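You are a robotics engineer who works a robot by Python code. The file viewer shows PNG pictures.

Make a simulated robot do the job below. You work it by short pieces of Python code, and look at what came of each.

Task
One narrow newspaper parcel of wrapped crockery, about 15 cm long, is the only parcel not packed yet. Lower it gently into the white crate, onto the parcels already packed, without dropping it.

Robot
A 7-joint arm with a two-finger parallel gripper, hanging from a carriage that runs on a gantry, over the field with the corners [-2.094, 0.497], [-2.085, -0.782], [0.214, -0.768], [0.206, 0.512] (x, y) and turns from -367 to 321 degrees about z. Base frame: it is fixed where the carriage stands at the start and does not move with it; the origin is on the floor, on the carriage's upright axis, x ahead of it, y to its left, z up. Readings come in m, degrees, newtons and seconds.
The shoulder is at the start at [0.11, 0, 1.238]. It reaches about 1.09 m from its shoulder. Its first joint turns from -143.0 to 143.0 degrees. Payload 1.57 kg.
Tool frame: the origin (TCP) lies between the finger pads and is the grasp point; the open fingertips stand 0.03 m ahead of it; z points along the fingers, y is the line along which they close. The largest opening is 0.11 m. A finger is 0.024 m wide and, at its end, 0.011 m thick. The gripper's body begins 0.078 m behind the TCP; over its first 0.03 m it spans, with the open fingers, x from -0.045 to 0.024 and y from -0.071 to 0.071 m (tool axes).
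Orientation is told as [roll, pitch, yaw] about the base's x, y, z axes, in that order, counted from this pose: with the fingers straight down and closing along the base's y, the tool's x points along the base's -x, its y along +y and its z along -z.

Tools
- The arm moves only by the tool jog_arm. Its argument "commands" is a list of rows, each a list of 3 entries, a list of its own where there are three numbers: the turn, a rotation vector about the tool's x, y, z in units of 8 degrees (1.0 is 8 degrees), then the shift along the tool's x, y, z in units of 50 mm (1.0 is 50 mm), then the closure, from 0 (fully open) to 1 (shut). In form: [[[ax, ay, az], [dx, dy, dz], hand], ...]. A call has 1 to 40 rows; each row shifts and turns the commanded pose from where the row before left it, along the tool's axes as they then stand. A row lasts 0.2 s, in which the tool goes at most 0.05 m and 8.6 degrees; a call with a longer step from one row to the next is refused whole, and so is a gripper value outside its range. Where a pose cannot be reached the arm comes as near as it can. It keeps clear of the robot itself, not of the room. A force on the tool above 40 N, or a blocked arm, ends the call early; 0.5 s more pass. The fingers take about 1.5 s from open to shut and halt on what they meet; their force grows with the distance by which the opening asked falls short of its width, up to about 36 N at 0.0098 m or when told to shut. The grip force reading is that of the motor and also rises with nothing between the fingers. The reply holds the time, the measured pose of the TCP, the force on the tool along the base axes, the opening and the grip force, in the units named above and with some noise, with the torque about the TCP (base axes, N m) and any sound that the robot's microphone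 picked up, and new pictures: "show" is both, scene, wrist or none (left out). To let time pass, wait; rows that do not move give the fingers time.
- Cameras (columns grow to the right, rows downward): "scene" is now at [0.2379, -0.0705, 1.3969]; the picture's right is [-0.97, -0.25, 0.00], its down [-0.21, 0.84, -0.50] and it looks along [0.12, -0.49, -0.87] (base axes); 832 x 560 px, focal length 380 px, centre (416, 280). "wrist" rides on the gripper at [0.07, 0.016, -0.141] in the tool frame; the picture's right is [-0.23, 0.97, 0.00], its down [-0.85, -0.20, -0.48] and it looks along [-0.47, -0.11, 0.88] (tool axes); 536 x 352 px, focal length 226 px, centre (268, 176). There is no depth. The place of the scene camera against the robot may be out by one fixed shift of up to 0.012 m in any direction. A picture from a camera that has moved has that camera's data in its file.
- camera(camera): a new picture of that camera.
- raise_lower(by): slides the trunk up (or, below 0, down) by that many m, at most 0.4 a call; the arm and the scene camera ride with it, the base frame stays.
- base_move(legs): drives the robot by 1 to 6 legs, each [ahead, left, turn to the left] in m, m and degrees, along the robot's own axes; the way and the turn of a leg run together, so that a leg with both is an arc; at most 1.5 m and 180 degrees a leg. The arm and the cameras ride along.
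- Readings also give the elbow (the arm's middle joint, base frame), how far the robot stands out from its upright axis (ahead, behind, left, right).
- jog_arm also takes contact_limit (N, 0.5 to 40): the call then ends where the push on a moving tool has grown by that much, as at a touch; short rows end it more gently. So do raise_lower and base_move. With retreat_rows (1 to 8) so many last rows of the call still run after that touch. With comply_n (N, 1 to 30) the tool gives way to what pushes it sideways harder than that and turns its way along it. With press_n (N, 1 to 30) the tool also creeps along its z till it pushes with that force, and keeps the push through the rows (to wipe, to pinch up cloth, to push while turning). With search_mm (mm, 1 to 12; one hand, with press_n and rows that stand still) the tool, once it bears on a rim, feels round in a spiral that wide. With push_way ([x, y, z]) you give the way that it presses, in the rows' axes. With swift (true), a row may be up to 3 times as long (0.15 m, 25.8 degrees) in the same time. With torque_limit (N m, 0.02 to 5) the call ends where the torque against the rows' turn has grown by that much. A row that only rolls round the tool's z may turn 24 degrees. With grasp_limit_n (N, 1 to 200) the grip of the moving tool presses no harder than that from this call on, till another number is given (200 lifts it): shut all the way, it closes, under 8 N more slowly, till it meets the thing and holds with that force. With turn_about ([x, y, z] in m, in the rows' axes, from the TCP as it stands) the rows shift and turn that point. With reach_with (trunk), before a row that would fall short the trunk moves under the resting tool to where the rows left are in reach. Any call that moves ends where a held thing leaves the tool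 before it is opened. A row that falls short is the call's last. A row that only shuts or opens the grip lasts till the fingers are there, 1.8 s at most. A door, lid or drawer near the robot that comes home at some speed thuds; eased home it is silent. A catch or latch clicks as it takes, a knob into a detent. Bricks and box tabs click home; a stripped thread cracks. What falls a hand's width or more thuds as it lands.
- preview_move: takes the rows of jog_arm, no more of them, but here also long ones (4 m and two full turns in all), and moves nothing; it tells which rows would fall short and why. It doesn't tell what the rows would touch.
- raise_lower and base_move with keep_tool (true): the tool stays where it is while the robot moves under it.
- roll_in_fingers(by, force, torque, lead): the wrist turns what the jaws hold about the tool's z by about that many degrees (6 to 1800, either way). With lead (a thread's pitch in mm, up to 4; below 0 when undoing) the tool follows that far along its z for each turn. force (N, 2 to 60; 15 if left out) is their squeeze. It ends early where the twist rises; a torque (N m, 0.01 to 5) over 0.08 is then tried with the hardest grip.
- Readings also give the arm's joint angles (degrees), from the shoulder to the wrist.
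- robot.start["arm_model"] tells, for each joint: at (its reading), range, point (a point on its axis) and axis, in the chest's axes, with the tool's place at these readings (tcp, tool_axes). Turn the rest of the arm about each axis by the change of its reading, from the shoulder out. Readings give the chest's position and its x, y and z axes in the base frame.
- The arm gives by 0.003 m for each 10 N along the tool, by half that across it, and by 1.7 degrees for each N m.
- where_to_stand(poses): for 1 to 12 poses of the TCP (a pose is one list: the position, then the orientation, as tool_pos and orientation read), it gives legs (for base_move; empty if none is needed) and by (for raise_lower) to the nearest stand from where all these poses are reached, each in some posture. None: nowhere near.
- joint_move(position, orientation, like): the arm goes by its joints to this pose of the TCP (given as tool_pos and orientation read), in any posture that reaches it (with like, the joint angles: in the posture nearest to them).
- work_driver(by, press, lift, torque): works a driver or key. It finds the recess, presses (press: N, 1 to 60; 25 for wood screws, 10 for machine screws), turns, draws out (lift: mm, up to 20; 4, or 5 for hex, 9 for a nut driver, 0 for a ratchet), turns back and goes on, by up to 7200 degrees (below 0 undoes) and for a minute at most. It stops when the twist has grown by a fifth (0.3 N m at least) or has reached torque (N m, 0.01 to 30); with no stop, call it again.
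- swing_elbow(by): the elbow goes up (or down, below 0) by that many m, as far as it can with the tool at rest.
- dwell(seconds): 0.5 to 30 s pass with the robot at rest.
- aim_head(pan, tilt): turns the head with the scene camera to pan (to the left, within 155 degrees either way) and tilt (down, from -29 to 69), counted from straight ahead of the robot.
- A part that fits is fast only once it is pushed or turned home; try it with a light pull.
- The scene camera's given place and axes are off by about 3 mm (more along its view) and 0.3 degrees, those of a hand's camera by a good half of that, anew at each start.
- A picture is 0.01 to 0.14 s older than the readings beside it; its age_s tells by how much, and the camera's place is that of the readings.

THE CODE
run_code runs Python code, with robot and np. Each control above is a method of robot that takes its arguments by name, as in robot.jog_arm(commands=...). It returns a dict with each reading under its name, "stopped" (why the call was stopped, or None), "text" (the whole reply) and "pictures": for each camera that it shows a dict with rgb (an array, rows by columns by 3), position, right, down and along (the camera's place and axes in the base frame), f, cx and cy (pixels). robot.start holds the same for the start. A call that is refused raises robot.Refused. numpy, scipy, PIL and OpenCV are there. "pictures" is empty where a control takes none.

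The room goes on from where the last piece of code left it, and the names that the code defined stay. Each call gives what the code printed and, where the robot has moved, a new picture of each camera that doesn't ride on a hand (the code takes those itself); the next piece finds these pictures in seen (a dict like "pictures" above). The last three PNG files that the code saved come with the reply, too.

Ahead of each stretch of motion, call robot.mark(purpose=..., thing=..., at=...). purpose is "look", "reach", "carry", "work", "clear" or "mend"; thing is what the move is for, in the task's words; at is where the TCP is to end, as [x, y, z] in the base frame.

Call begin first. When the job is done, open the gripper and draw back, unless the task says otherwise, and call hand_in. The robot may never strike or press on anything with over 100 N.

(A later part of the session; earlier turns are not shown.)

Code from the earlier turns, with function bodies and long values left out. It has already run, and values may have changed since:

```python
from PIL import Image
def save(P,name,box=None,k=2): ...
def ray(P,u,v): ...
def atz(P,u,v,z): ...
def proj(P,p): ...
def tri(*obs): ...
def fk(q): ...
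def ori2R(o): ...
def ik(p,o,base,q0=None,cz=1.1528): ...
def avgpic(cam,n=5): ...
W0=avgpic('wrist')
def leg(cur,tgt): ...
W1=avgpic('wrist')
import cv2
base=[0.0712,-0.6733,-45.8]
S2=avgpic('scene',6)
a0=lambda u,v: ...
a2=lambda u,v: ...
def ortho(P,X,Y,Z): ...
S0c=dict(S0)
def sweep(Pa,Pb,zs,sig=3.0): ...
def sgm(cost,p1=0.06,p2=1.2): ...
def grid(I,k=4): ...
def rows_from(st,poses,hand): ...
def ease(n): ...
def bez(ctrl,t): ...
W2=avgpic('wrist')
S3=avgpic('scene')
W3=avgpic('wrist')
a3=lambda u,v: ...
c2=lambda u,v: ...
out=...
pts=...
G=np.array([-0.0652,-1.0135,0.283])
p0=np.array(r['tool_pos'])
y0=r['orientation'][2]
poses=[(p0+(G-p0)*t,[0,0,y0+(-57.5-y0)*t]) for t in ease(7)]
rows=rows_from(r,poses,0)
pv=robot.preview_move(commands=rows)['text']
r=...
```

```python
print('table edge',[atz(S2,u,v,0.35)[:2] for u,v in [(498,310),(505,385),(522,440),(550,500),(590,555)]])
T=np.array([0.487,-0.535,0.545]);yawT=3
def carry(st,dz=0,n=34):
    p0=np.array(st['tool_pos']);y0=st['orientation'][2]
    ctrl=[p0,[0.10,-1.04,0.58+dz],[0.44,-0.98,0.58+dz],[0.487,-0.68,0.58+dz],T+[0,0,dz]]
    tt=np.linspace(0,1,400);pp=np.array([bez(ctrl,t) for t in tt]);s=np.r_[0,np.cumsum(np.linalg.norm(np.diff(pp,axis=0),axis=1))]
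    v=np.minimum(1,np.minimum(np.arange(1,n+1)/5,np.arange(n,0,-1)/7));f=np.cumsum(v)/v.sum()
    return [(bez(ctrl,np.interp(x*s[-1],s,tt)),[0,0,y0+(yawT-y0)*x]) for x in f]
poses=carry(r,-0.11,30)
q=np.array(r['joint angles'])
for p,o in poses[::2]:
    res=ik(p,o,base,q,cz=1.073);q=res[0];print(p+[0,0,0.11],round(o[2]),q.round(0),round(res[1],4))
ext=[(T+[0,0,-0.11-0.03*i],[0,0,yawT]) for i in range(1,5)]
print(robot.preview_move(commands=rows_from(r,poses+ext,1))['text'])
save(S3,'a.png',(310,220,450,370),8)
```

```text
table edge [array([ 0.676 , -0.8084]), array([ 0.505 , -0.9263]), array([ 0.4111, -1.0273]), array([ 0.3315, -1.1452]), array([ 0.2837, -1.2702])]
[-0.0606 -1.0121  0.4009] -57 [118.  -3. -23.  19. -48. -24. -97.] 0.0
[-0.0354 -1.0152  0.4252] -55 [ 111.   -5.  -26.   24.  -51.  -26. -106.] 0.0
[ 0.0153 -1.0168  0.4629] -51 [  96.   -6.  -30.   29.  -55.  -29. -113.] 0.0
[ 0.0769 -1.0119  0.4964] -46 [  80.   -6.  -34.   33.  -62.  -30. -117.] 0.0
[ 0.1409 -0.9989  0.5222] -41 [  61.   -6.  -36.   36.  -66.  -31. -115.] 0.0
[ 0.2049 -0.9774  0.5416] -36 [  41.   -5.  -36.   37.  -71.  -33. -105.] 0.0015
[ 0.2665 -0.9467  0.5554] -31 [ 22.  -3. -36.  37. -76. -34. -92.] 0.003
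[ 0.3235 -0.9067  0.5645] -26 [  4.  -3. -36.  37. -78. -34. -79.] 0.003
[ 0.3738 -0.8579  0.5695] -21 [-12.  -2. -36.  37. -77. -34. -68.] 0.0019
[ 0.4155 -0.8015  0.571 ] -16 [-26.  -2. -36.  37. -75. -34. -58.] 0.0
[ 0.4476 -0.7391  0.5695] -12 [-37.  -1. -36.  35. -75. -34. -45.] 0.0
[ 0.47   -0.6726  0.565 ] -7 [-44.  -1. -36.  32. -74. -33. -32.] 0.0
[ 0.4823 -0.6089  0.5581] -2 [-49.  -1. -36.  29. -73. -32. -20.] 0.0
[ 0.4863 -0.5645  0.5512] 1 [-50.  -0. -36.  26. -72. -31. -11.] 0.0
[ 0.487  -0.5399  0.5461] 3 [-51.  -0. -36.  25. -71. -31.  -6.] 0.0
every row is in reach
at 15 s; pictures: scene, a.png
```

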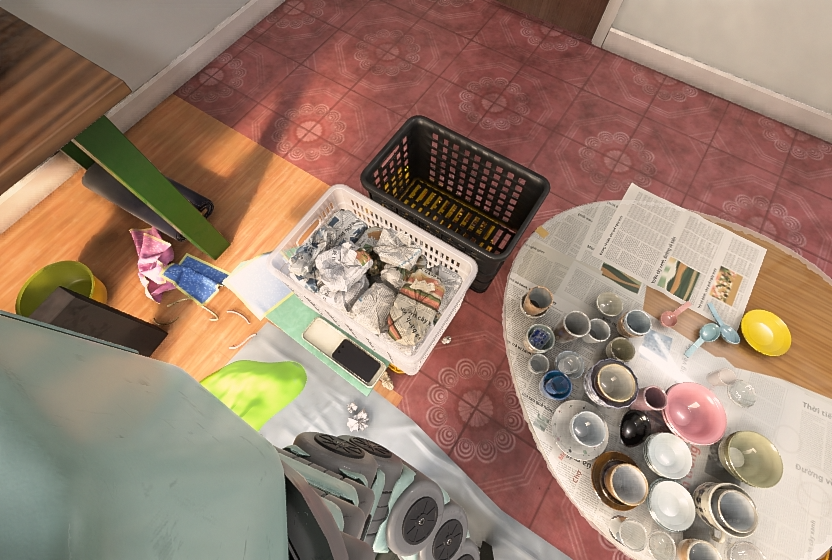

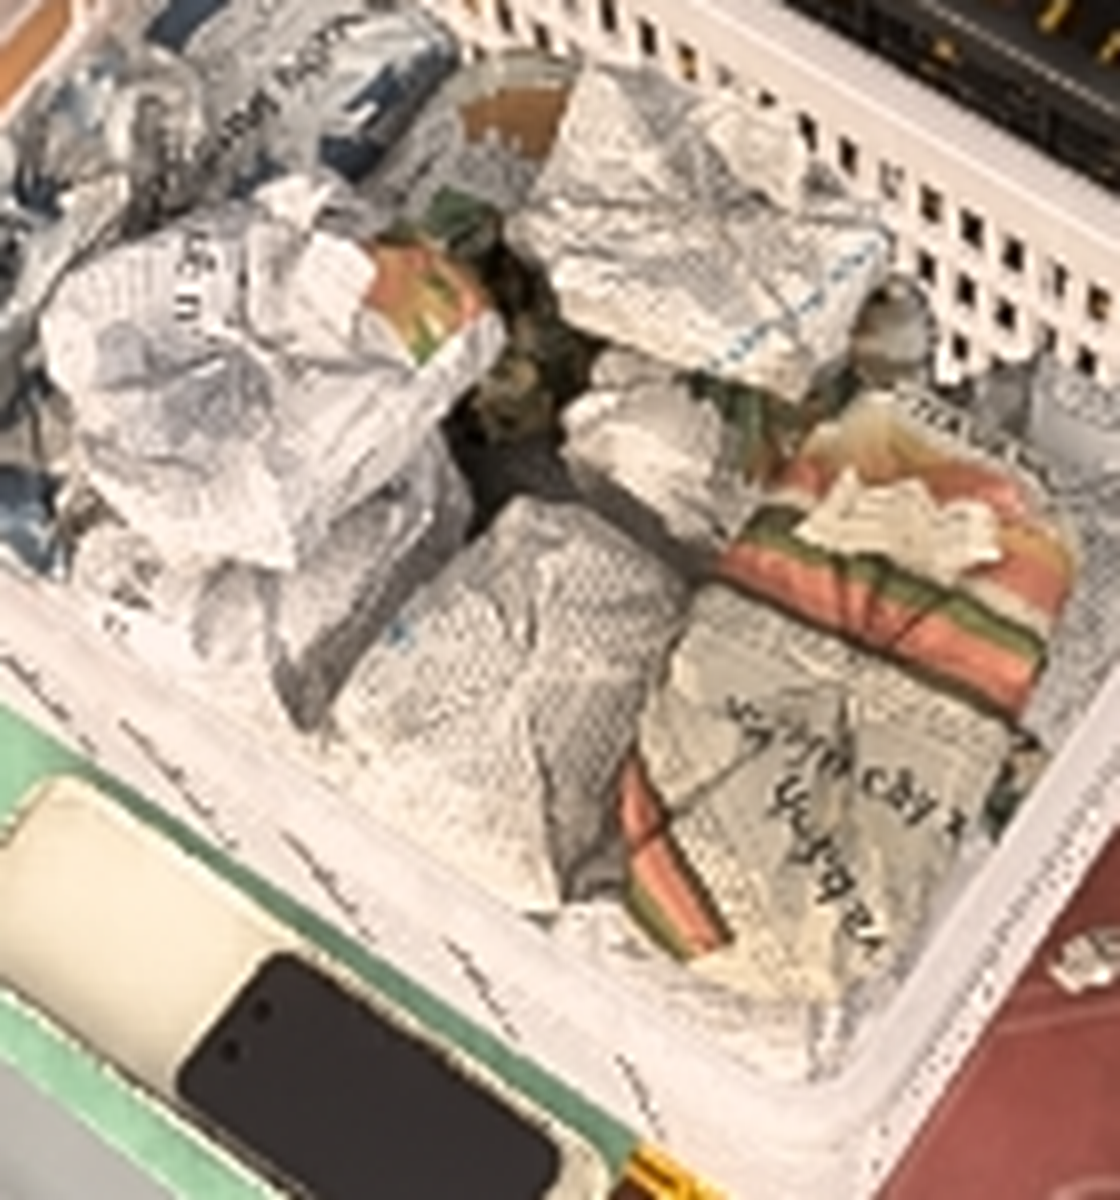

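```python
robot.mark(purpose='carry',thing='narrow newspaper parcel',at=[0.487,-0.535,0.44])
r=robot.raise_lower(by=0.125);print(r['text'])
W6=avgpic('wrist',3);save(W6,'b.png',None,2)
poses=carry(r,0,32);rows=rows_from(r,poses,1)
ext=[(T+[0,0,-0.03*i],[0,0,yawT]) for i in range(1,5)]
print(robot.preview_move(commands=rows_from(r,poses+ext,1))['text'])
```

```text
time: 17.1
tool_pos: [-0.0643, -1.01, 0.4101]
orientation: [0.2, -0.2, -57.8]
force: [-0.5, 0.3, -1.3]
torque: [-0.01, 0.02, 0.02]
width: 0.0673
grasp_force: 17.0
joint angles: [121.2, -2.6, -22.5, 19.5, -46.7, -24.8, -100.7]
elbow: [0.1183, -0.9355, 0.7781]
trunk travel left (down, up): [-0.136, 0.459]
robot x, y, heading: [0.0719, -0.6712, -45.7]
stands out: [0.324, 0.14, 0.104, 0.397]
chest position: [0.0714, -0.6723, 1.1969]
chest axes: [[0.6966, -0.7175, 0.0], [0.7175, 0.6966, 0.0002], [-0.0001, -0.0001, 1.0]]
head pan, tilt: [79.9, 68.1]
every row is in reach
at 17 s; pictures: scene, b.png
```

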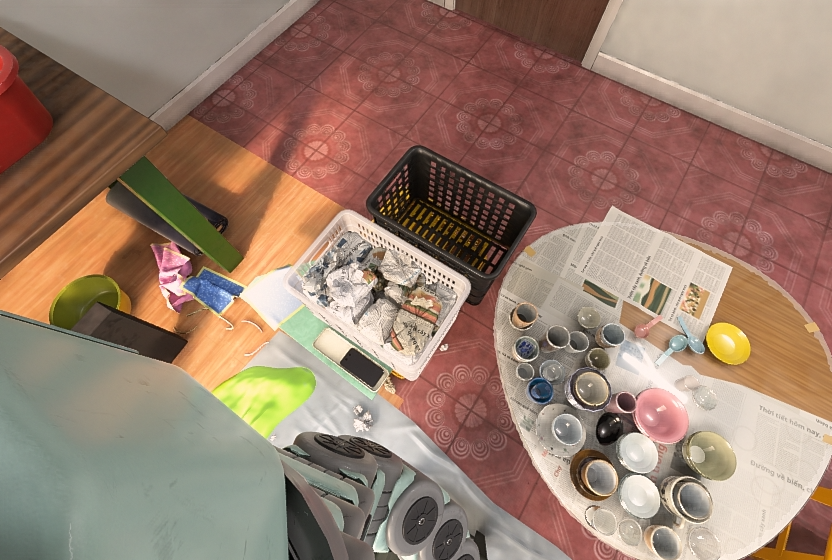

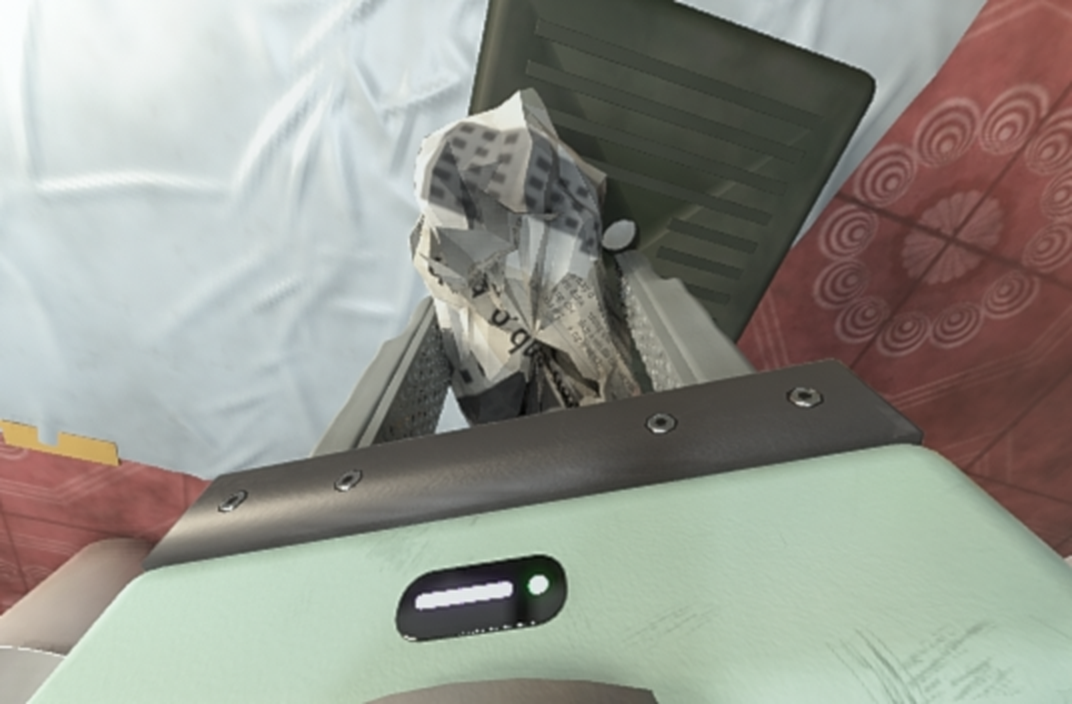

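```python
S4=avgpic('scene',4)
r=robot.jog_arm(commands=rows);print(r['text'])
W7=avgpic('wrist',5);S5=avgpic('scene',3);save(W7,'b.png',None,2)
```

```text
time: 24.1
tool_pos: [0.4874, -0.5372, 0.5448]
orientation: [0.0, 0.2, 3.0]
force: [0.3, 0.0, -1.7]
torque: [0.02, 0.01, -0.03]
width: 0.0673
grasp_force: 16.5
joint angles: [-51.4, 0.6, -29.9, 23.7, -60.1, -31.5, -1.7]
elbow: [0.2717, -0.5446, 0.8531]
joints allow a turn about the tool's z of: [170.0, -230.0]
trunk travel left (down, up): [-0.136, 0.459]
robot x, y, heading: [0.0719, -0.6712, -45.7]
stands out: [0.324, 0.14, 0.462, 0.107]
chest position: [0.0712, -0.6724, 1.1968]
chest axes: [[0.6966, -0.7175, 0.0], [0.7175, 0.6966, -0.0001], [0.0001, 0.0001, 1.0]]
head pan, tilt: [79.9, 68.1]
at 24 s; pictures: scene, b.png
```

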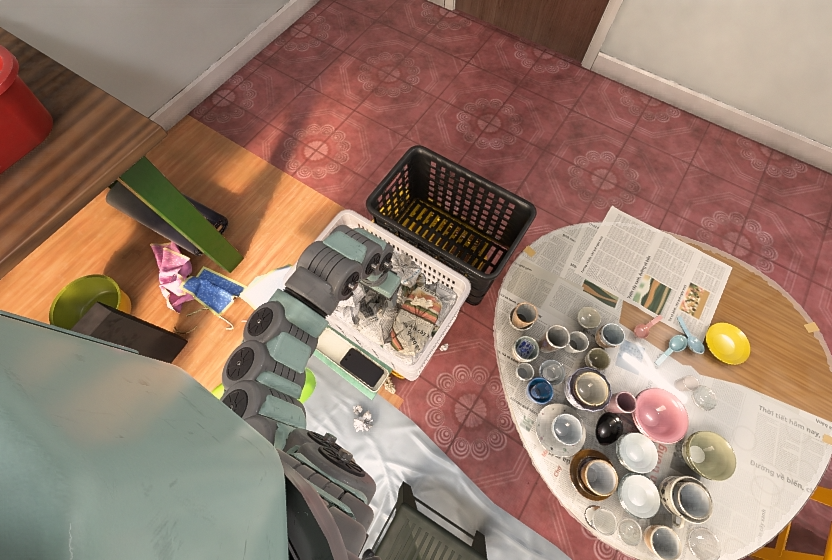

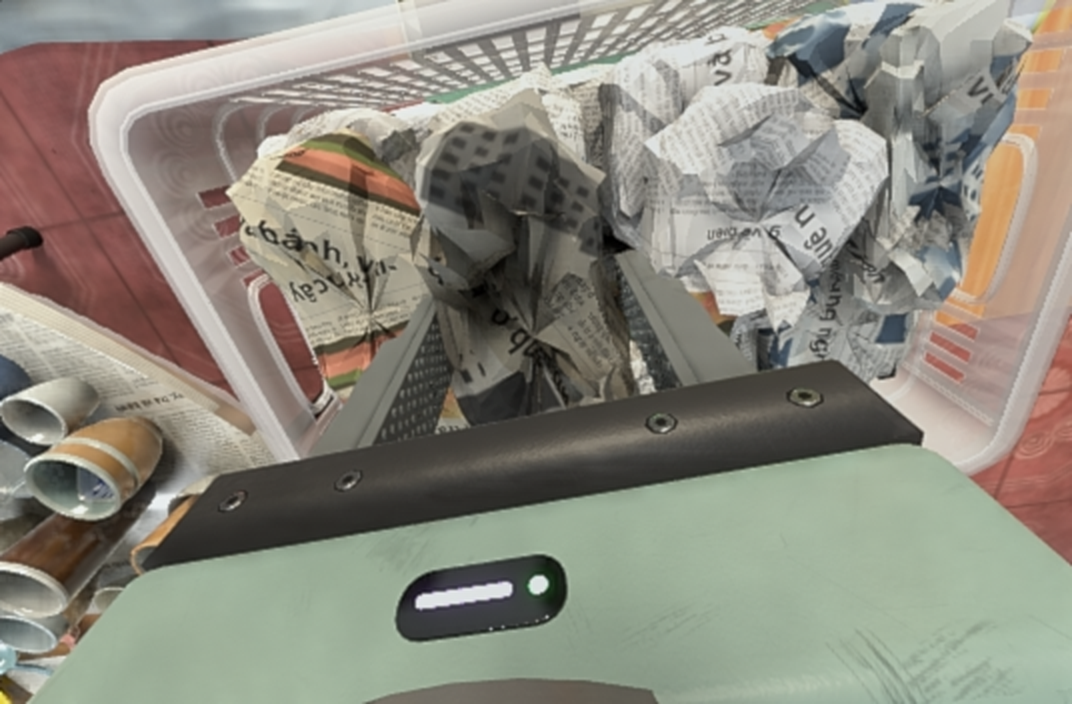

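```python
xs2=np.arange(0.36,0.64,0.0005);ys2=np.arange(-0.38,-0.70,-0.0005);X2,Y2=np.meshgrid(xs2,ys2)
foot=np.array([[0.0743,0.0199],[0.0594,0.0256],[0.0444,0.0379],[0.0197,0.0313],[-0.0116,0.0358],[-0.0506,0.0343],[-0.0732,0.0149],[-0.0736,-0.0132],[-0.0682,-0.0283],[-0.0427,-0.0351],[-0.0156,-0.0365],[0.0168,-0.0309],[0.0416,-0.0306],[0.0603,-0.0218],[0.0694,-0.0147]])
foot=((pts-[-0.0653,-1.0113,0.2858])@ori2R([0,0,-57.8]))[:,:2]
def over(P,z,c,yaw):
    I=np.clip(ortho(P,X2,Y2,z),0,255).astype(np.uint8).copy()
    Rt=ori2R([0,0,yaw])[:2,:2]
    for poly in (foot,np.array([[-.012,.034],[.012,.034],[.012,.046],[-.012,.046]]),-np.array([[-.012,.034],[.012,.034],[.012,.046],[-.012,.046]])):
        w=poly@Rt.T+c;uv=np.c_[(w[:,0]-xs2[0])/.0005,(ys2[0]-w[:,1])/.0005].astype(np.int32);cv2.polylines(I,[uv],True,(255,0,0),1)
    for x in np.arange(0.4,0.64,0.05):
        u=int((x-xs2[0])/.0005);cv2.line(I,(u,0),(u,I.shape[0]),(0,0,0),1);cv2.putText(I,'%.2f'%x,(u+2,14),0,0.5,(0,0,255),1)
    for y in np.arange(-0.4,-0.7,-0.05):
        v=int((ys2[0]-y)/.0005);cv2.line(I,(0,v),(I.shape[1],v),(0,0,0),1);cv2.putText(I,'%.2f'%y,(2,v-2),0,0.5,(0,0,255),1)
    return I
c=[0.487,-0.537]
Image.fromarray(np.hstack([over(P,0.44,c,3) for P in (S0c,S3,W7)])).save('a.png')
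Image.fromarray(np.hstack([over(P,0.40,c,3) for P in (S0c,S3,W7)])).save('b.png')
save(W7,'c.png',(150,0,400,170),5)
```

```text
at 24 s; pictures: a.png, b.png, c.png
```

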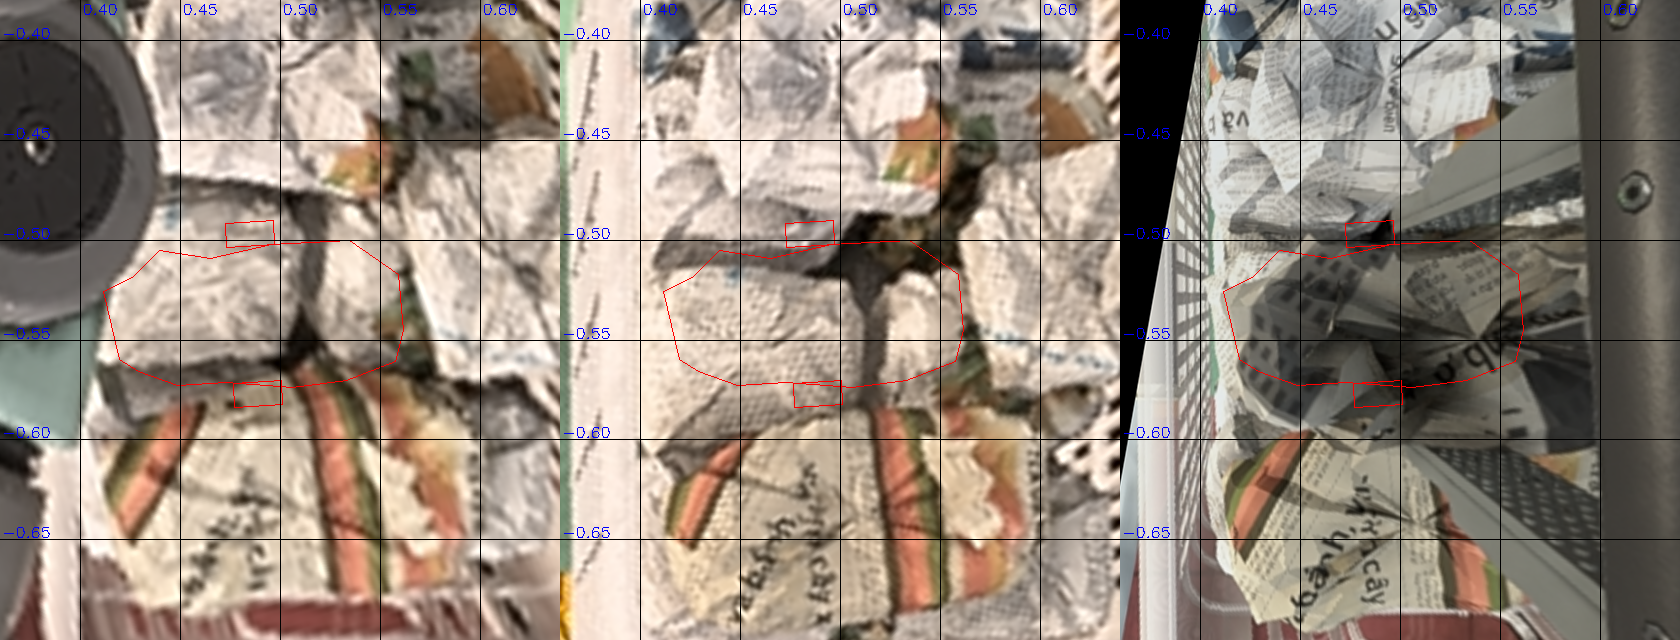

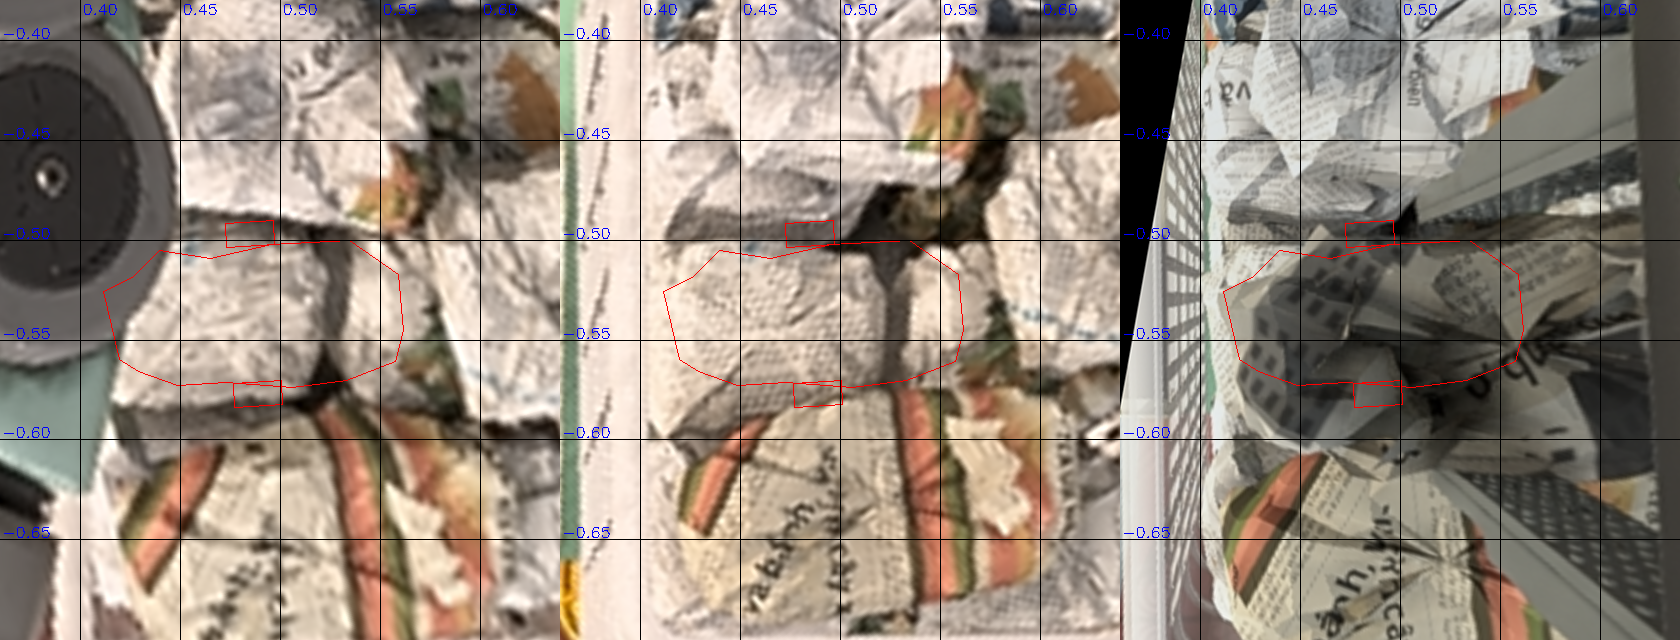

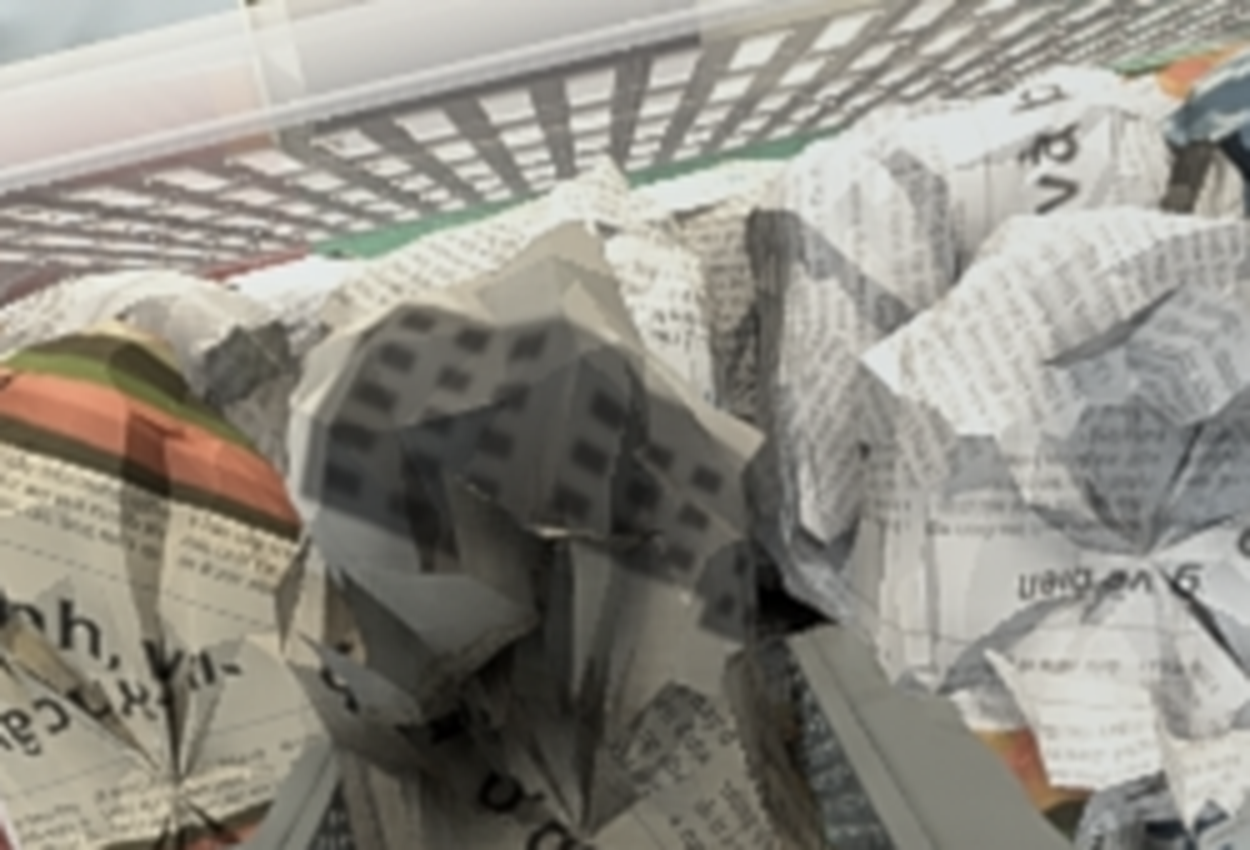

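```python
Pl=np.array([0.484,-0.530,0.475])
robot.mark(purpose='carry',thing='narrow newspaper parcel',at=[0.484,-0.530,0.44])
p0=np.array(r['tool_pos'])
poses=[(bez([p0,Pl+[0,0,0.04],Pl],t),[0,0,3+t]) for t in ease(7)]
r=robot.jog_arm(commands=rows_from(r,poses,1));print(r['text'])
W8=avgpic('wrist',2);save(W8,'a.png',None,2)
if r['stopped'] is None and r['force'][2]<1:
    dz=np.cumsum([0.004]*4+[0.003,0.002,0.002]+[0.00125]*26)
    poses=[(Pl-[0,0,d],[0,0,4]) for d in dz]
    r=robot.jog_arm(commands=rows_from(r,poses,1),contact_limit=2.0);print(r['text'])
    W9=avgpic('wrist',3);save(W9,'b.png',None,2)
```

```text
time: 25.9
tool_pos: [0.4865, -0.5311, 0.4749]
orientation: [0.3, 0.1, 4.0]
force: [0.1, 0.4, -1.5]
torque: [-0.02, 0.02, 0.02]
width: 0.0673
grasp_force: 16.8
joint angles: [-42.5, 0.3, -26.7, 19.1, -53.6, -27.7, 3.5]
elbow: [0.2823, -0.5601, 0.8178]
joints allow a turn about the tool's z of: [170.0, -220.0]
trunk travel left (down, up): [-0.136, 0.459]
robot x, y, heading: [0.0719, -0.6712, -45.7]
stands out: [0.324, 0.14, 0.463, 0.107]
chest position: [0.0714, -0.6724, 1.1968]
chest axes: [[0.6966, -0.7175, 0.0001], [0.7175, 0.6966, 0.0], [0.0, 0.0001, 1.0]]
head pan, tilt: [79.9, 68.1]
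time: 28.2
tool_pos: [0.4823, -0.5299, 0.4532]
orientation: [-0.1, -0.1, 3.9]
force: [-0.5, 0.1, -1.0]
torque: [0.04, 0.0, -0.01]
width: 0.0673
grasp_force: 16.8
joint angles: [-40.6, 0.5, -25.5, 17.6, -52.3, -26.3, 6.2]
elbow: [0.2801, -0.5663, 0.8097]
joints allow a turn about the tool's z of: [170.0, -220.0]
trunk travel left (down, up): [-0.135, 0.46]
robot x, y, heading: [0.0719, -0.6712, -45.7]
stands out: [0.324, 0.14, 0.462, 0.107]
chest position: [0.0713, -0.6723, 1.1968]
chest axes: [[0.6966, -0.7175, -0.0001], [0.7175, 0.6966, 0.0], [0.0, 0.0, 1.0]]
head pan, tilt: [79.9, 68.1]
stopped in row 9: the force on the tool changed by as much as was asked; the commanded pose now lies on the row's line, as far along as the tool got
at 28 s; pictures: scene, a.png, b.png
```

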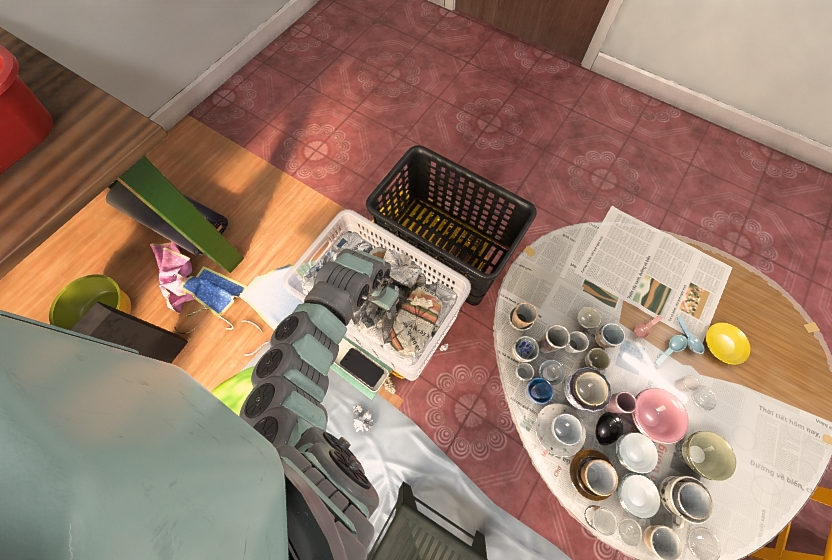

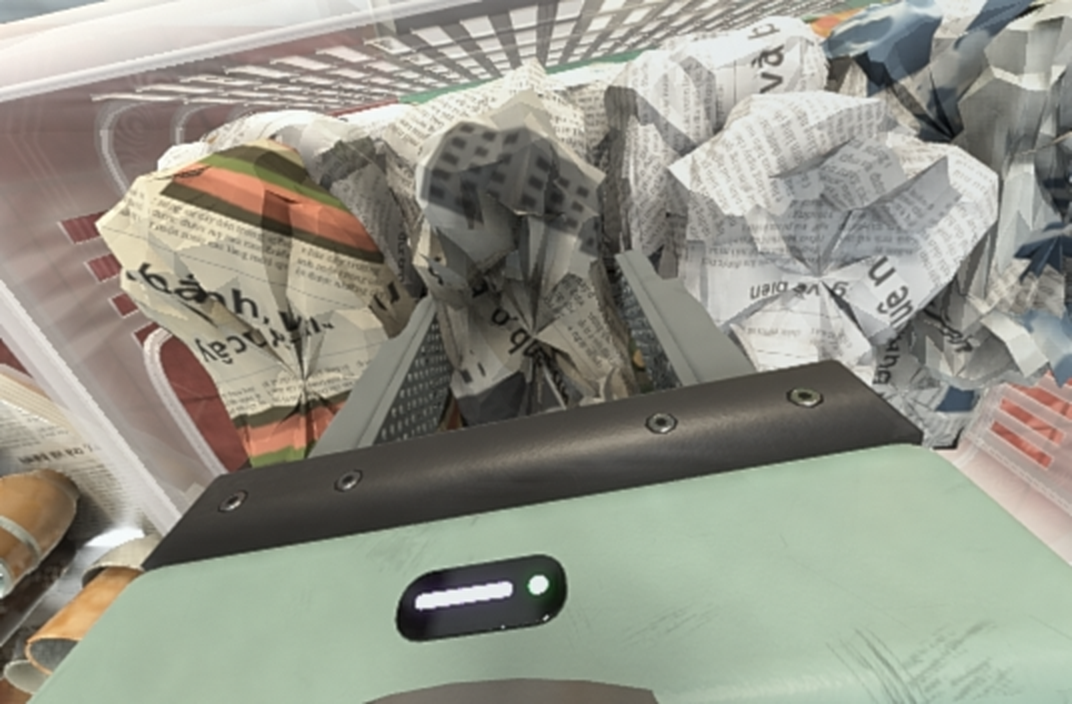

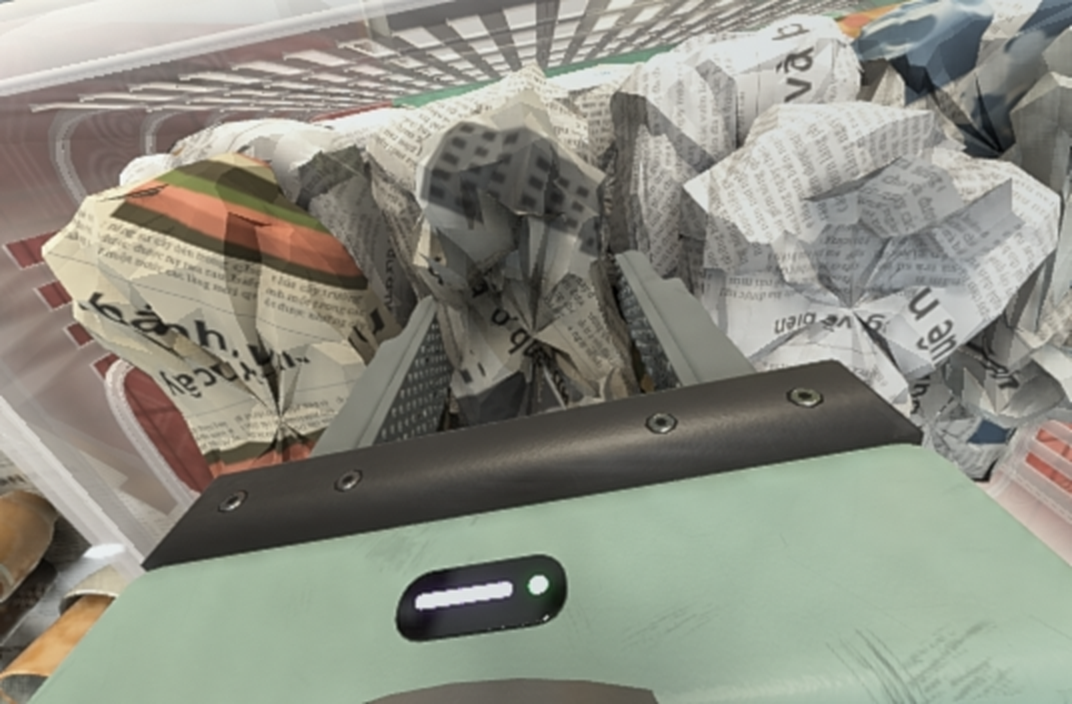

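```python
r=robot.dwell(seconds=0.6);print(r['text'])
save(W9,'a.png',(150,10,390,210),5)
save(W8,'b.png',(150,10,390,210),5)
S6=avgpic('scene',4);save(S6,'c.png',(330,250,450,370),8)
```

```text
time: 28.8
tool_pos: [0.4823, -0.53, 0.4532]
orientation: [-0.1, -0.1, 3.9]
force: [-0.5, 0.5, -0.4]
mean force: [-0.37, 0.33, -0.68]
torque: [0.0, 0.04, -0.02]
width: 0.0673
grasp_force: 17.2
joint angles: [-40.6, 0.5, -25.5, 17.6, -52.3, -26.3, 6.2]
elbow: [0.2801, -0.5663, 0.8097]
trunk travel left (down, up): [-0.135, 0.46]
robot x, y, heading: [0.0719, -0.6712, -45.7]
stands out: [0.324, 0.14, 0.462, 0.107]
chest position: [0.0713, -0.6723, 1.1968]
chest axes: [[0.6966, -0.7175, 0.0], [0.7175, 0.6966, 0.0], [0.0, 0.0, 1.0]]
head pan, tilt: [79.9, 68.1]
at 29 s; pictures: scene, a.png, b.png, c.png
```

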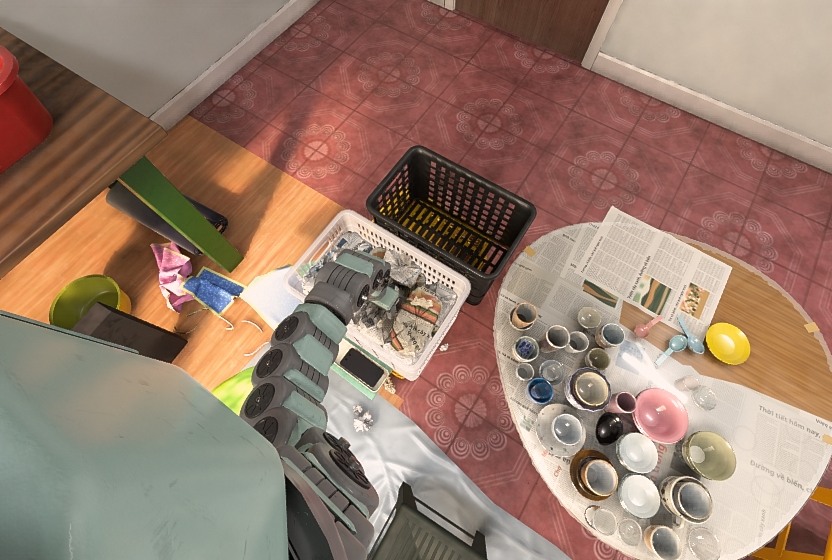

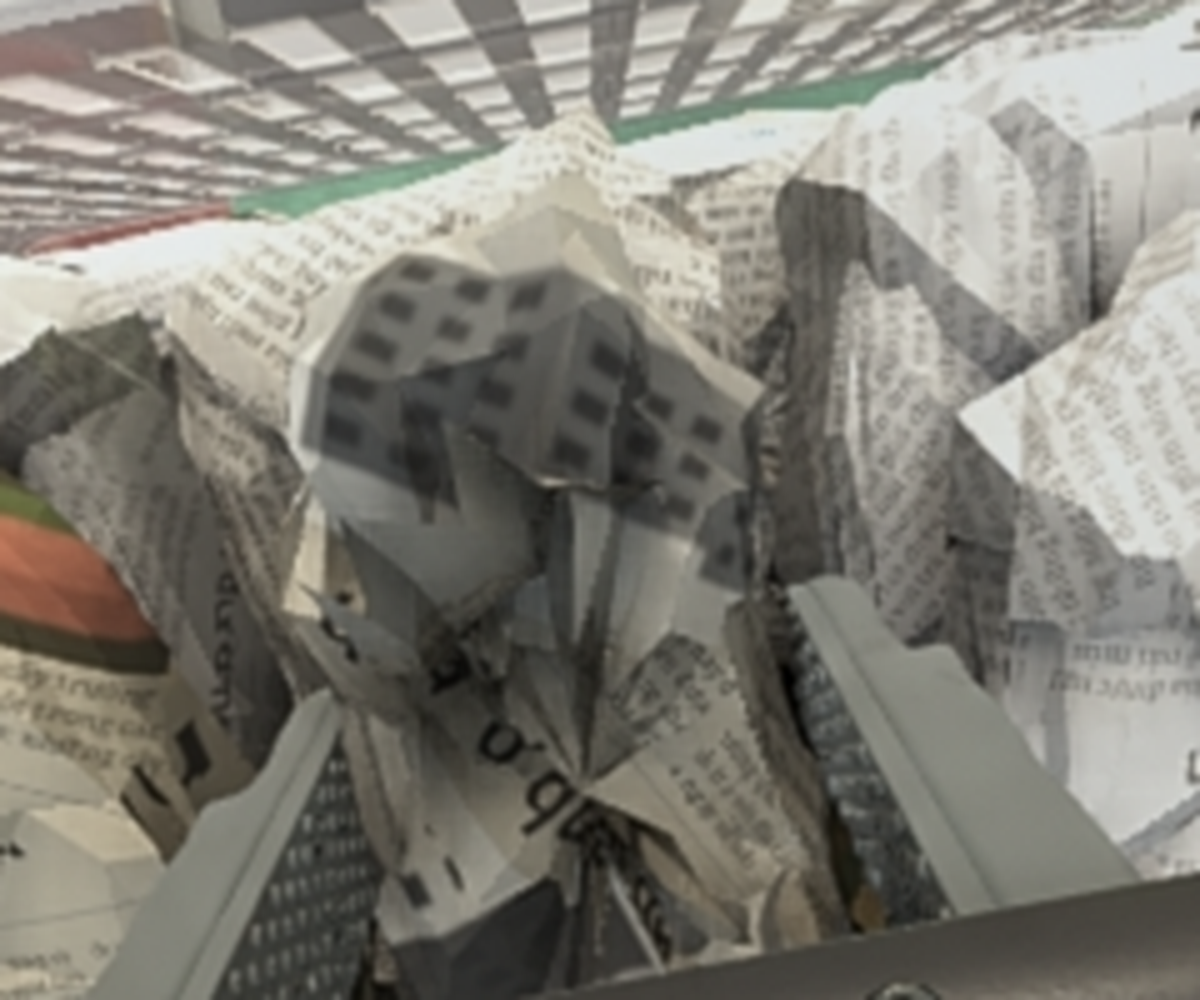

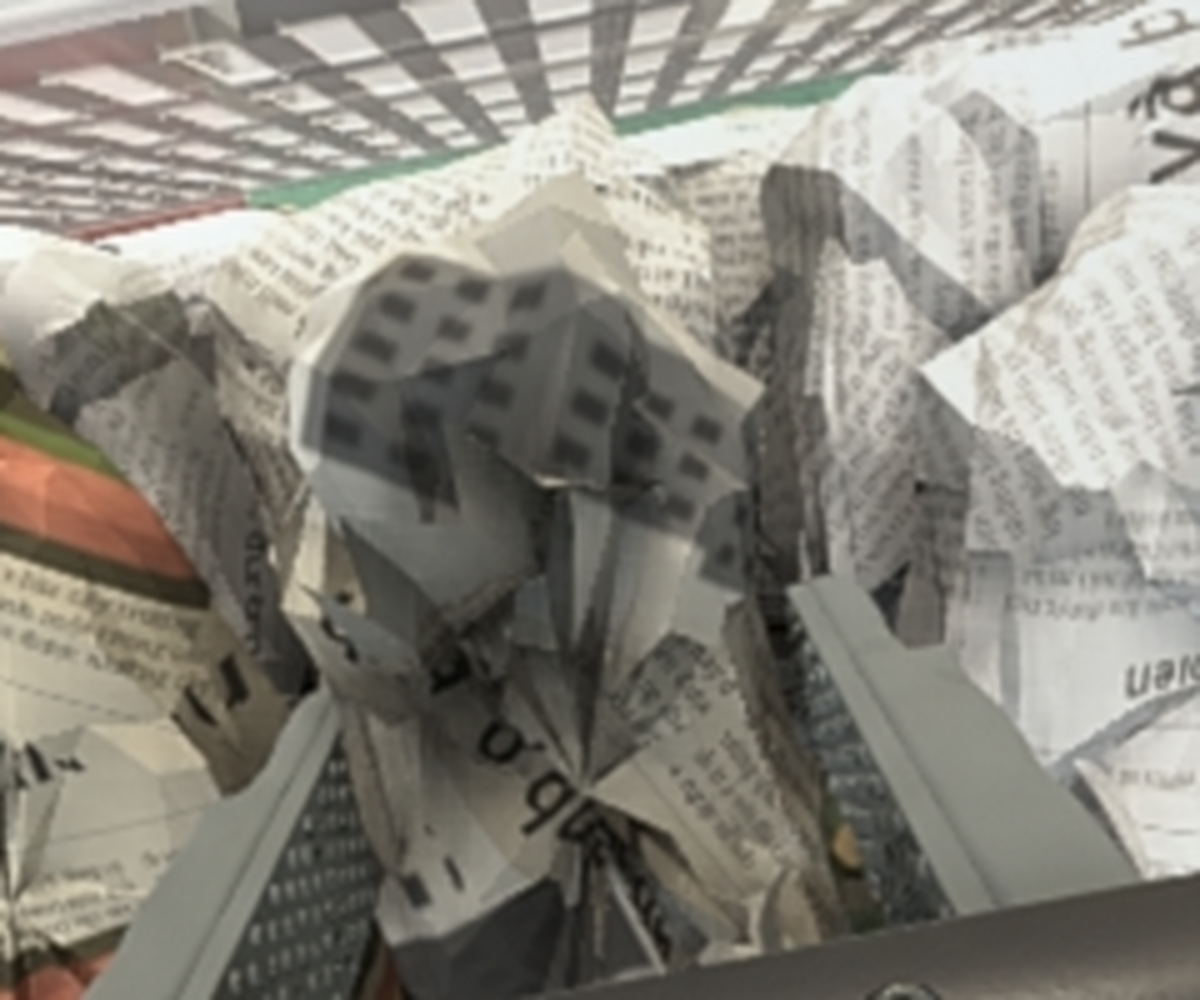

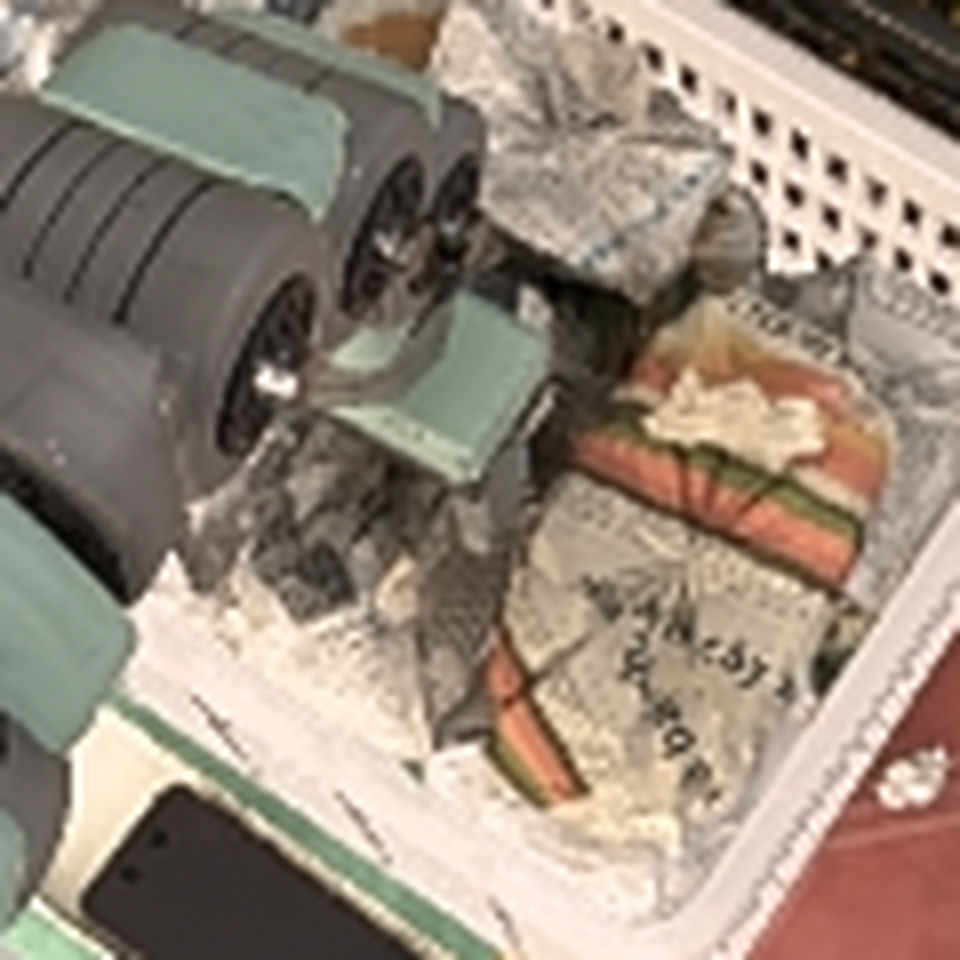

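```python
robot.mark(purpose='carry',thing='narrow newspaper parcel',at=[0.4823,-0.530,0.451])
r=robot.jog_arm(commands=[[[0,0,0],[0,0,0],1]]*6,press_n=2.5);print(r['text'])
W10=avgpic('wrist',3);save(W10,'a.png',(150,10,390,210),5)
print(robot.camera(camera='wrist')['text'])
```

```text
time: 30.2
tool_pos: [0.482, -0.5297, 0.4529]
orientation: [0.0, -0.1, 3.9]
force: [0.1, 0.3, 3.3]
mean force: [0.12, 0.04, 0.8]
torque: [0.0, 0.03, -0.01]
width: 0.0673
grasp_force: 17.0
joint angles: [-40.5, 0.4, -25.5, 17.6, -52.3, -26.3, 6.2]
elbow: [0.2801, -0.5663, 0.8097]
joints allow a turn about the tool's z of: [170.0, -220.0]
trunk travel left (down, up): [-0.135, 0.46]
robot x, y, heading: [0.0719, -0.6712, -45.7]
stands out: [0.324, 0.14, 0.461, 0.107]
chest position: [0.0714, -0.6723, 1.1969]
chest axes: [[0.6966, -0.7175, 0.0], [0.7175, 0.6966, 0.0001], [-0.0001, -0.0001, 1.0]]
head pan, tilt: [79.9, 68.1]
taken
at 30 s; pictures: scene, a.png
```

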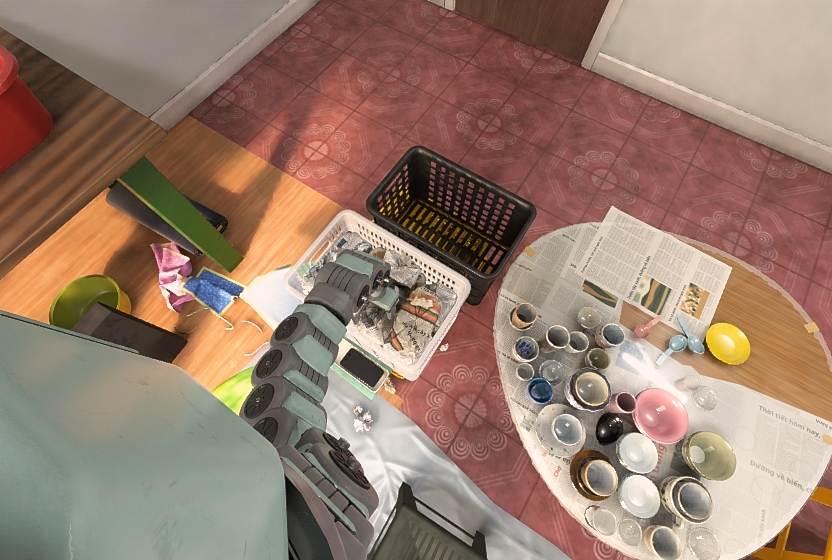

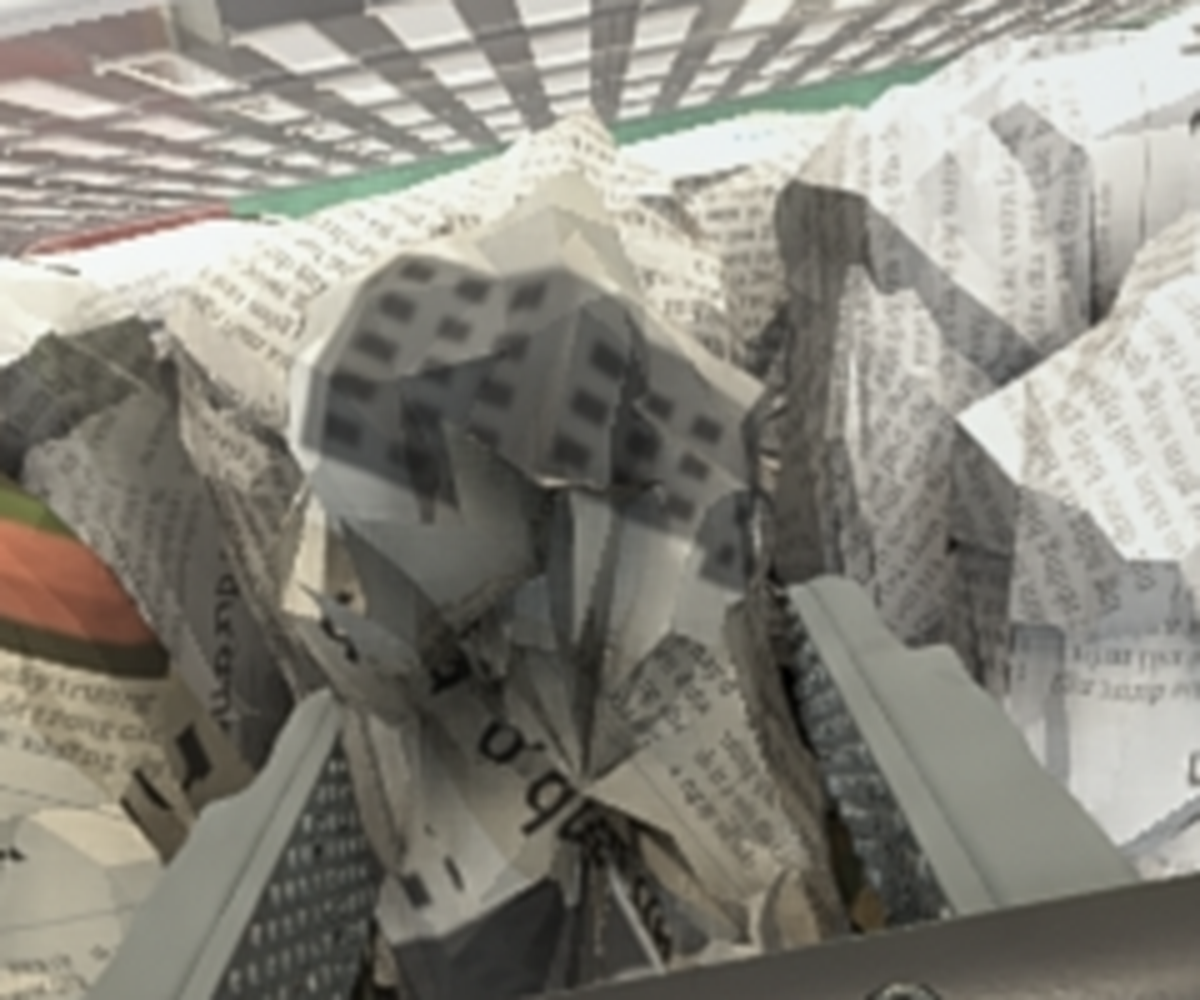

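```python
robot.mark(purpose='clear',thing='narrow newspaper parcel',at=[0.482,-0.53,0.62])
r=robot.jog_arm(commands=[[[0,0,0],[0,0,0],0.29]]);print(r['text'])
W11=avgpic('wrist',3);save(W11,'a.png',(150,10,390,210),5)
```

```text
time: 31.4
tool_pos: [0.482, -0.5296, 0.4529]
orientation: [-0.1, -0.1, 3.9]
force: [-0.5, 1.2, -0.4]
mean force: [0.13, -0.04, -0.1]
torque: [0.02, 0.0, 0.0]
width: 0.0783
grasp_force: 0.1
joint angles: [-40.6, 0.4, -25.5, 17.6, -52.3, -26.3, 6.2]
elbow: [0.2801, -0.5663, 0.8097]
joints allow a turn about the tool's z of: [170.0, -220.0]
trunk travel left (down, up): [-0.136, 0.459]
robot x, y, heading: [0.0719, -0.6712, -45.7]
stands out: [0.324, 0.14, 0.462, 0.107]
chest position: [0.0713, -0.6723, 1.1968]
chest axes: [[0.6966, -0.7175, 0.0], [0.7175, 0.6966, 0.0], [0.0, 0.0, 1.0]]
head pan, tilt: [79.9, 68.1]
at 31 s; pictures: scene, a.png
```

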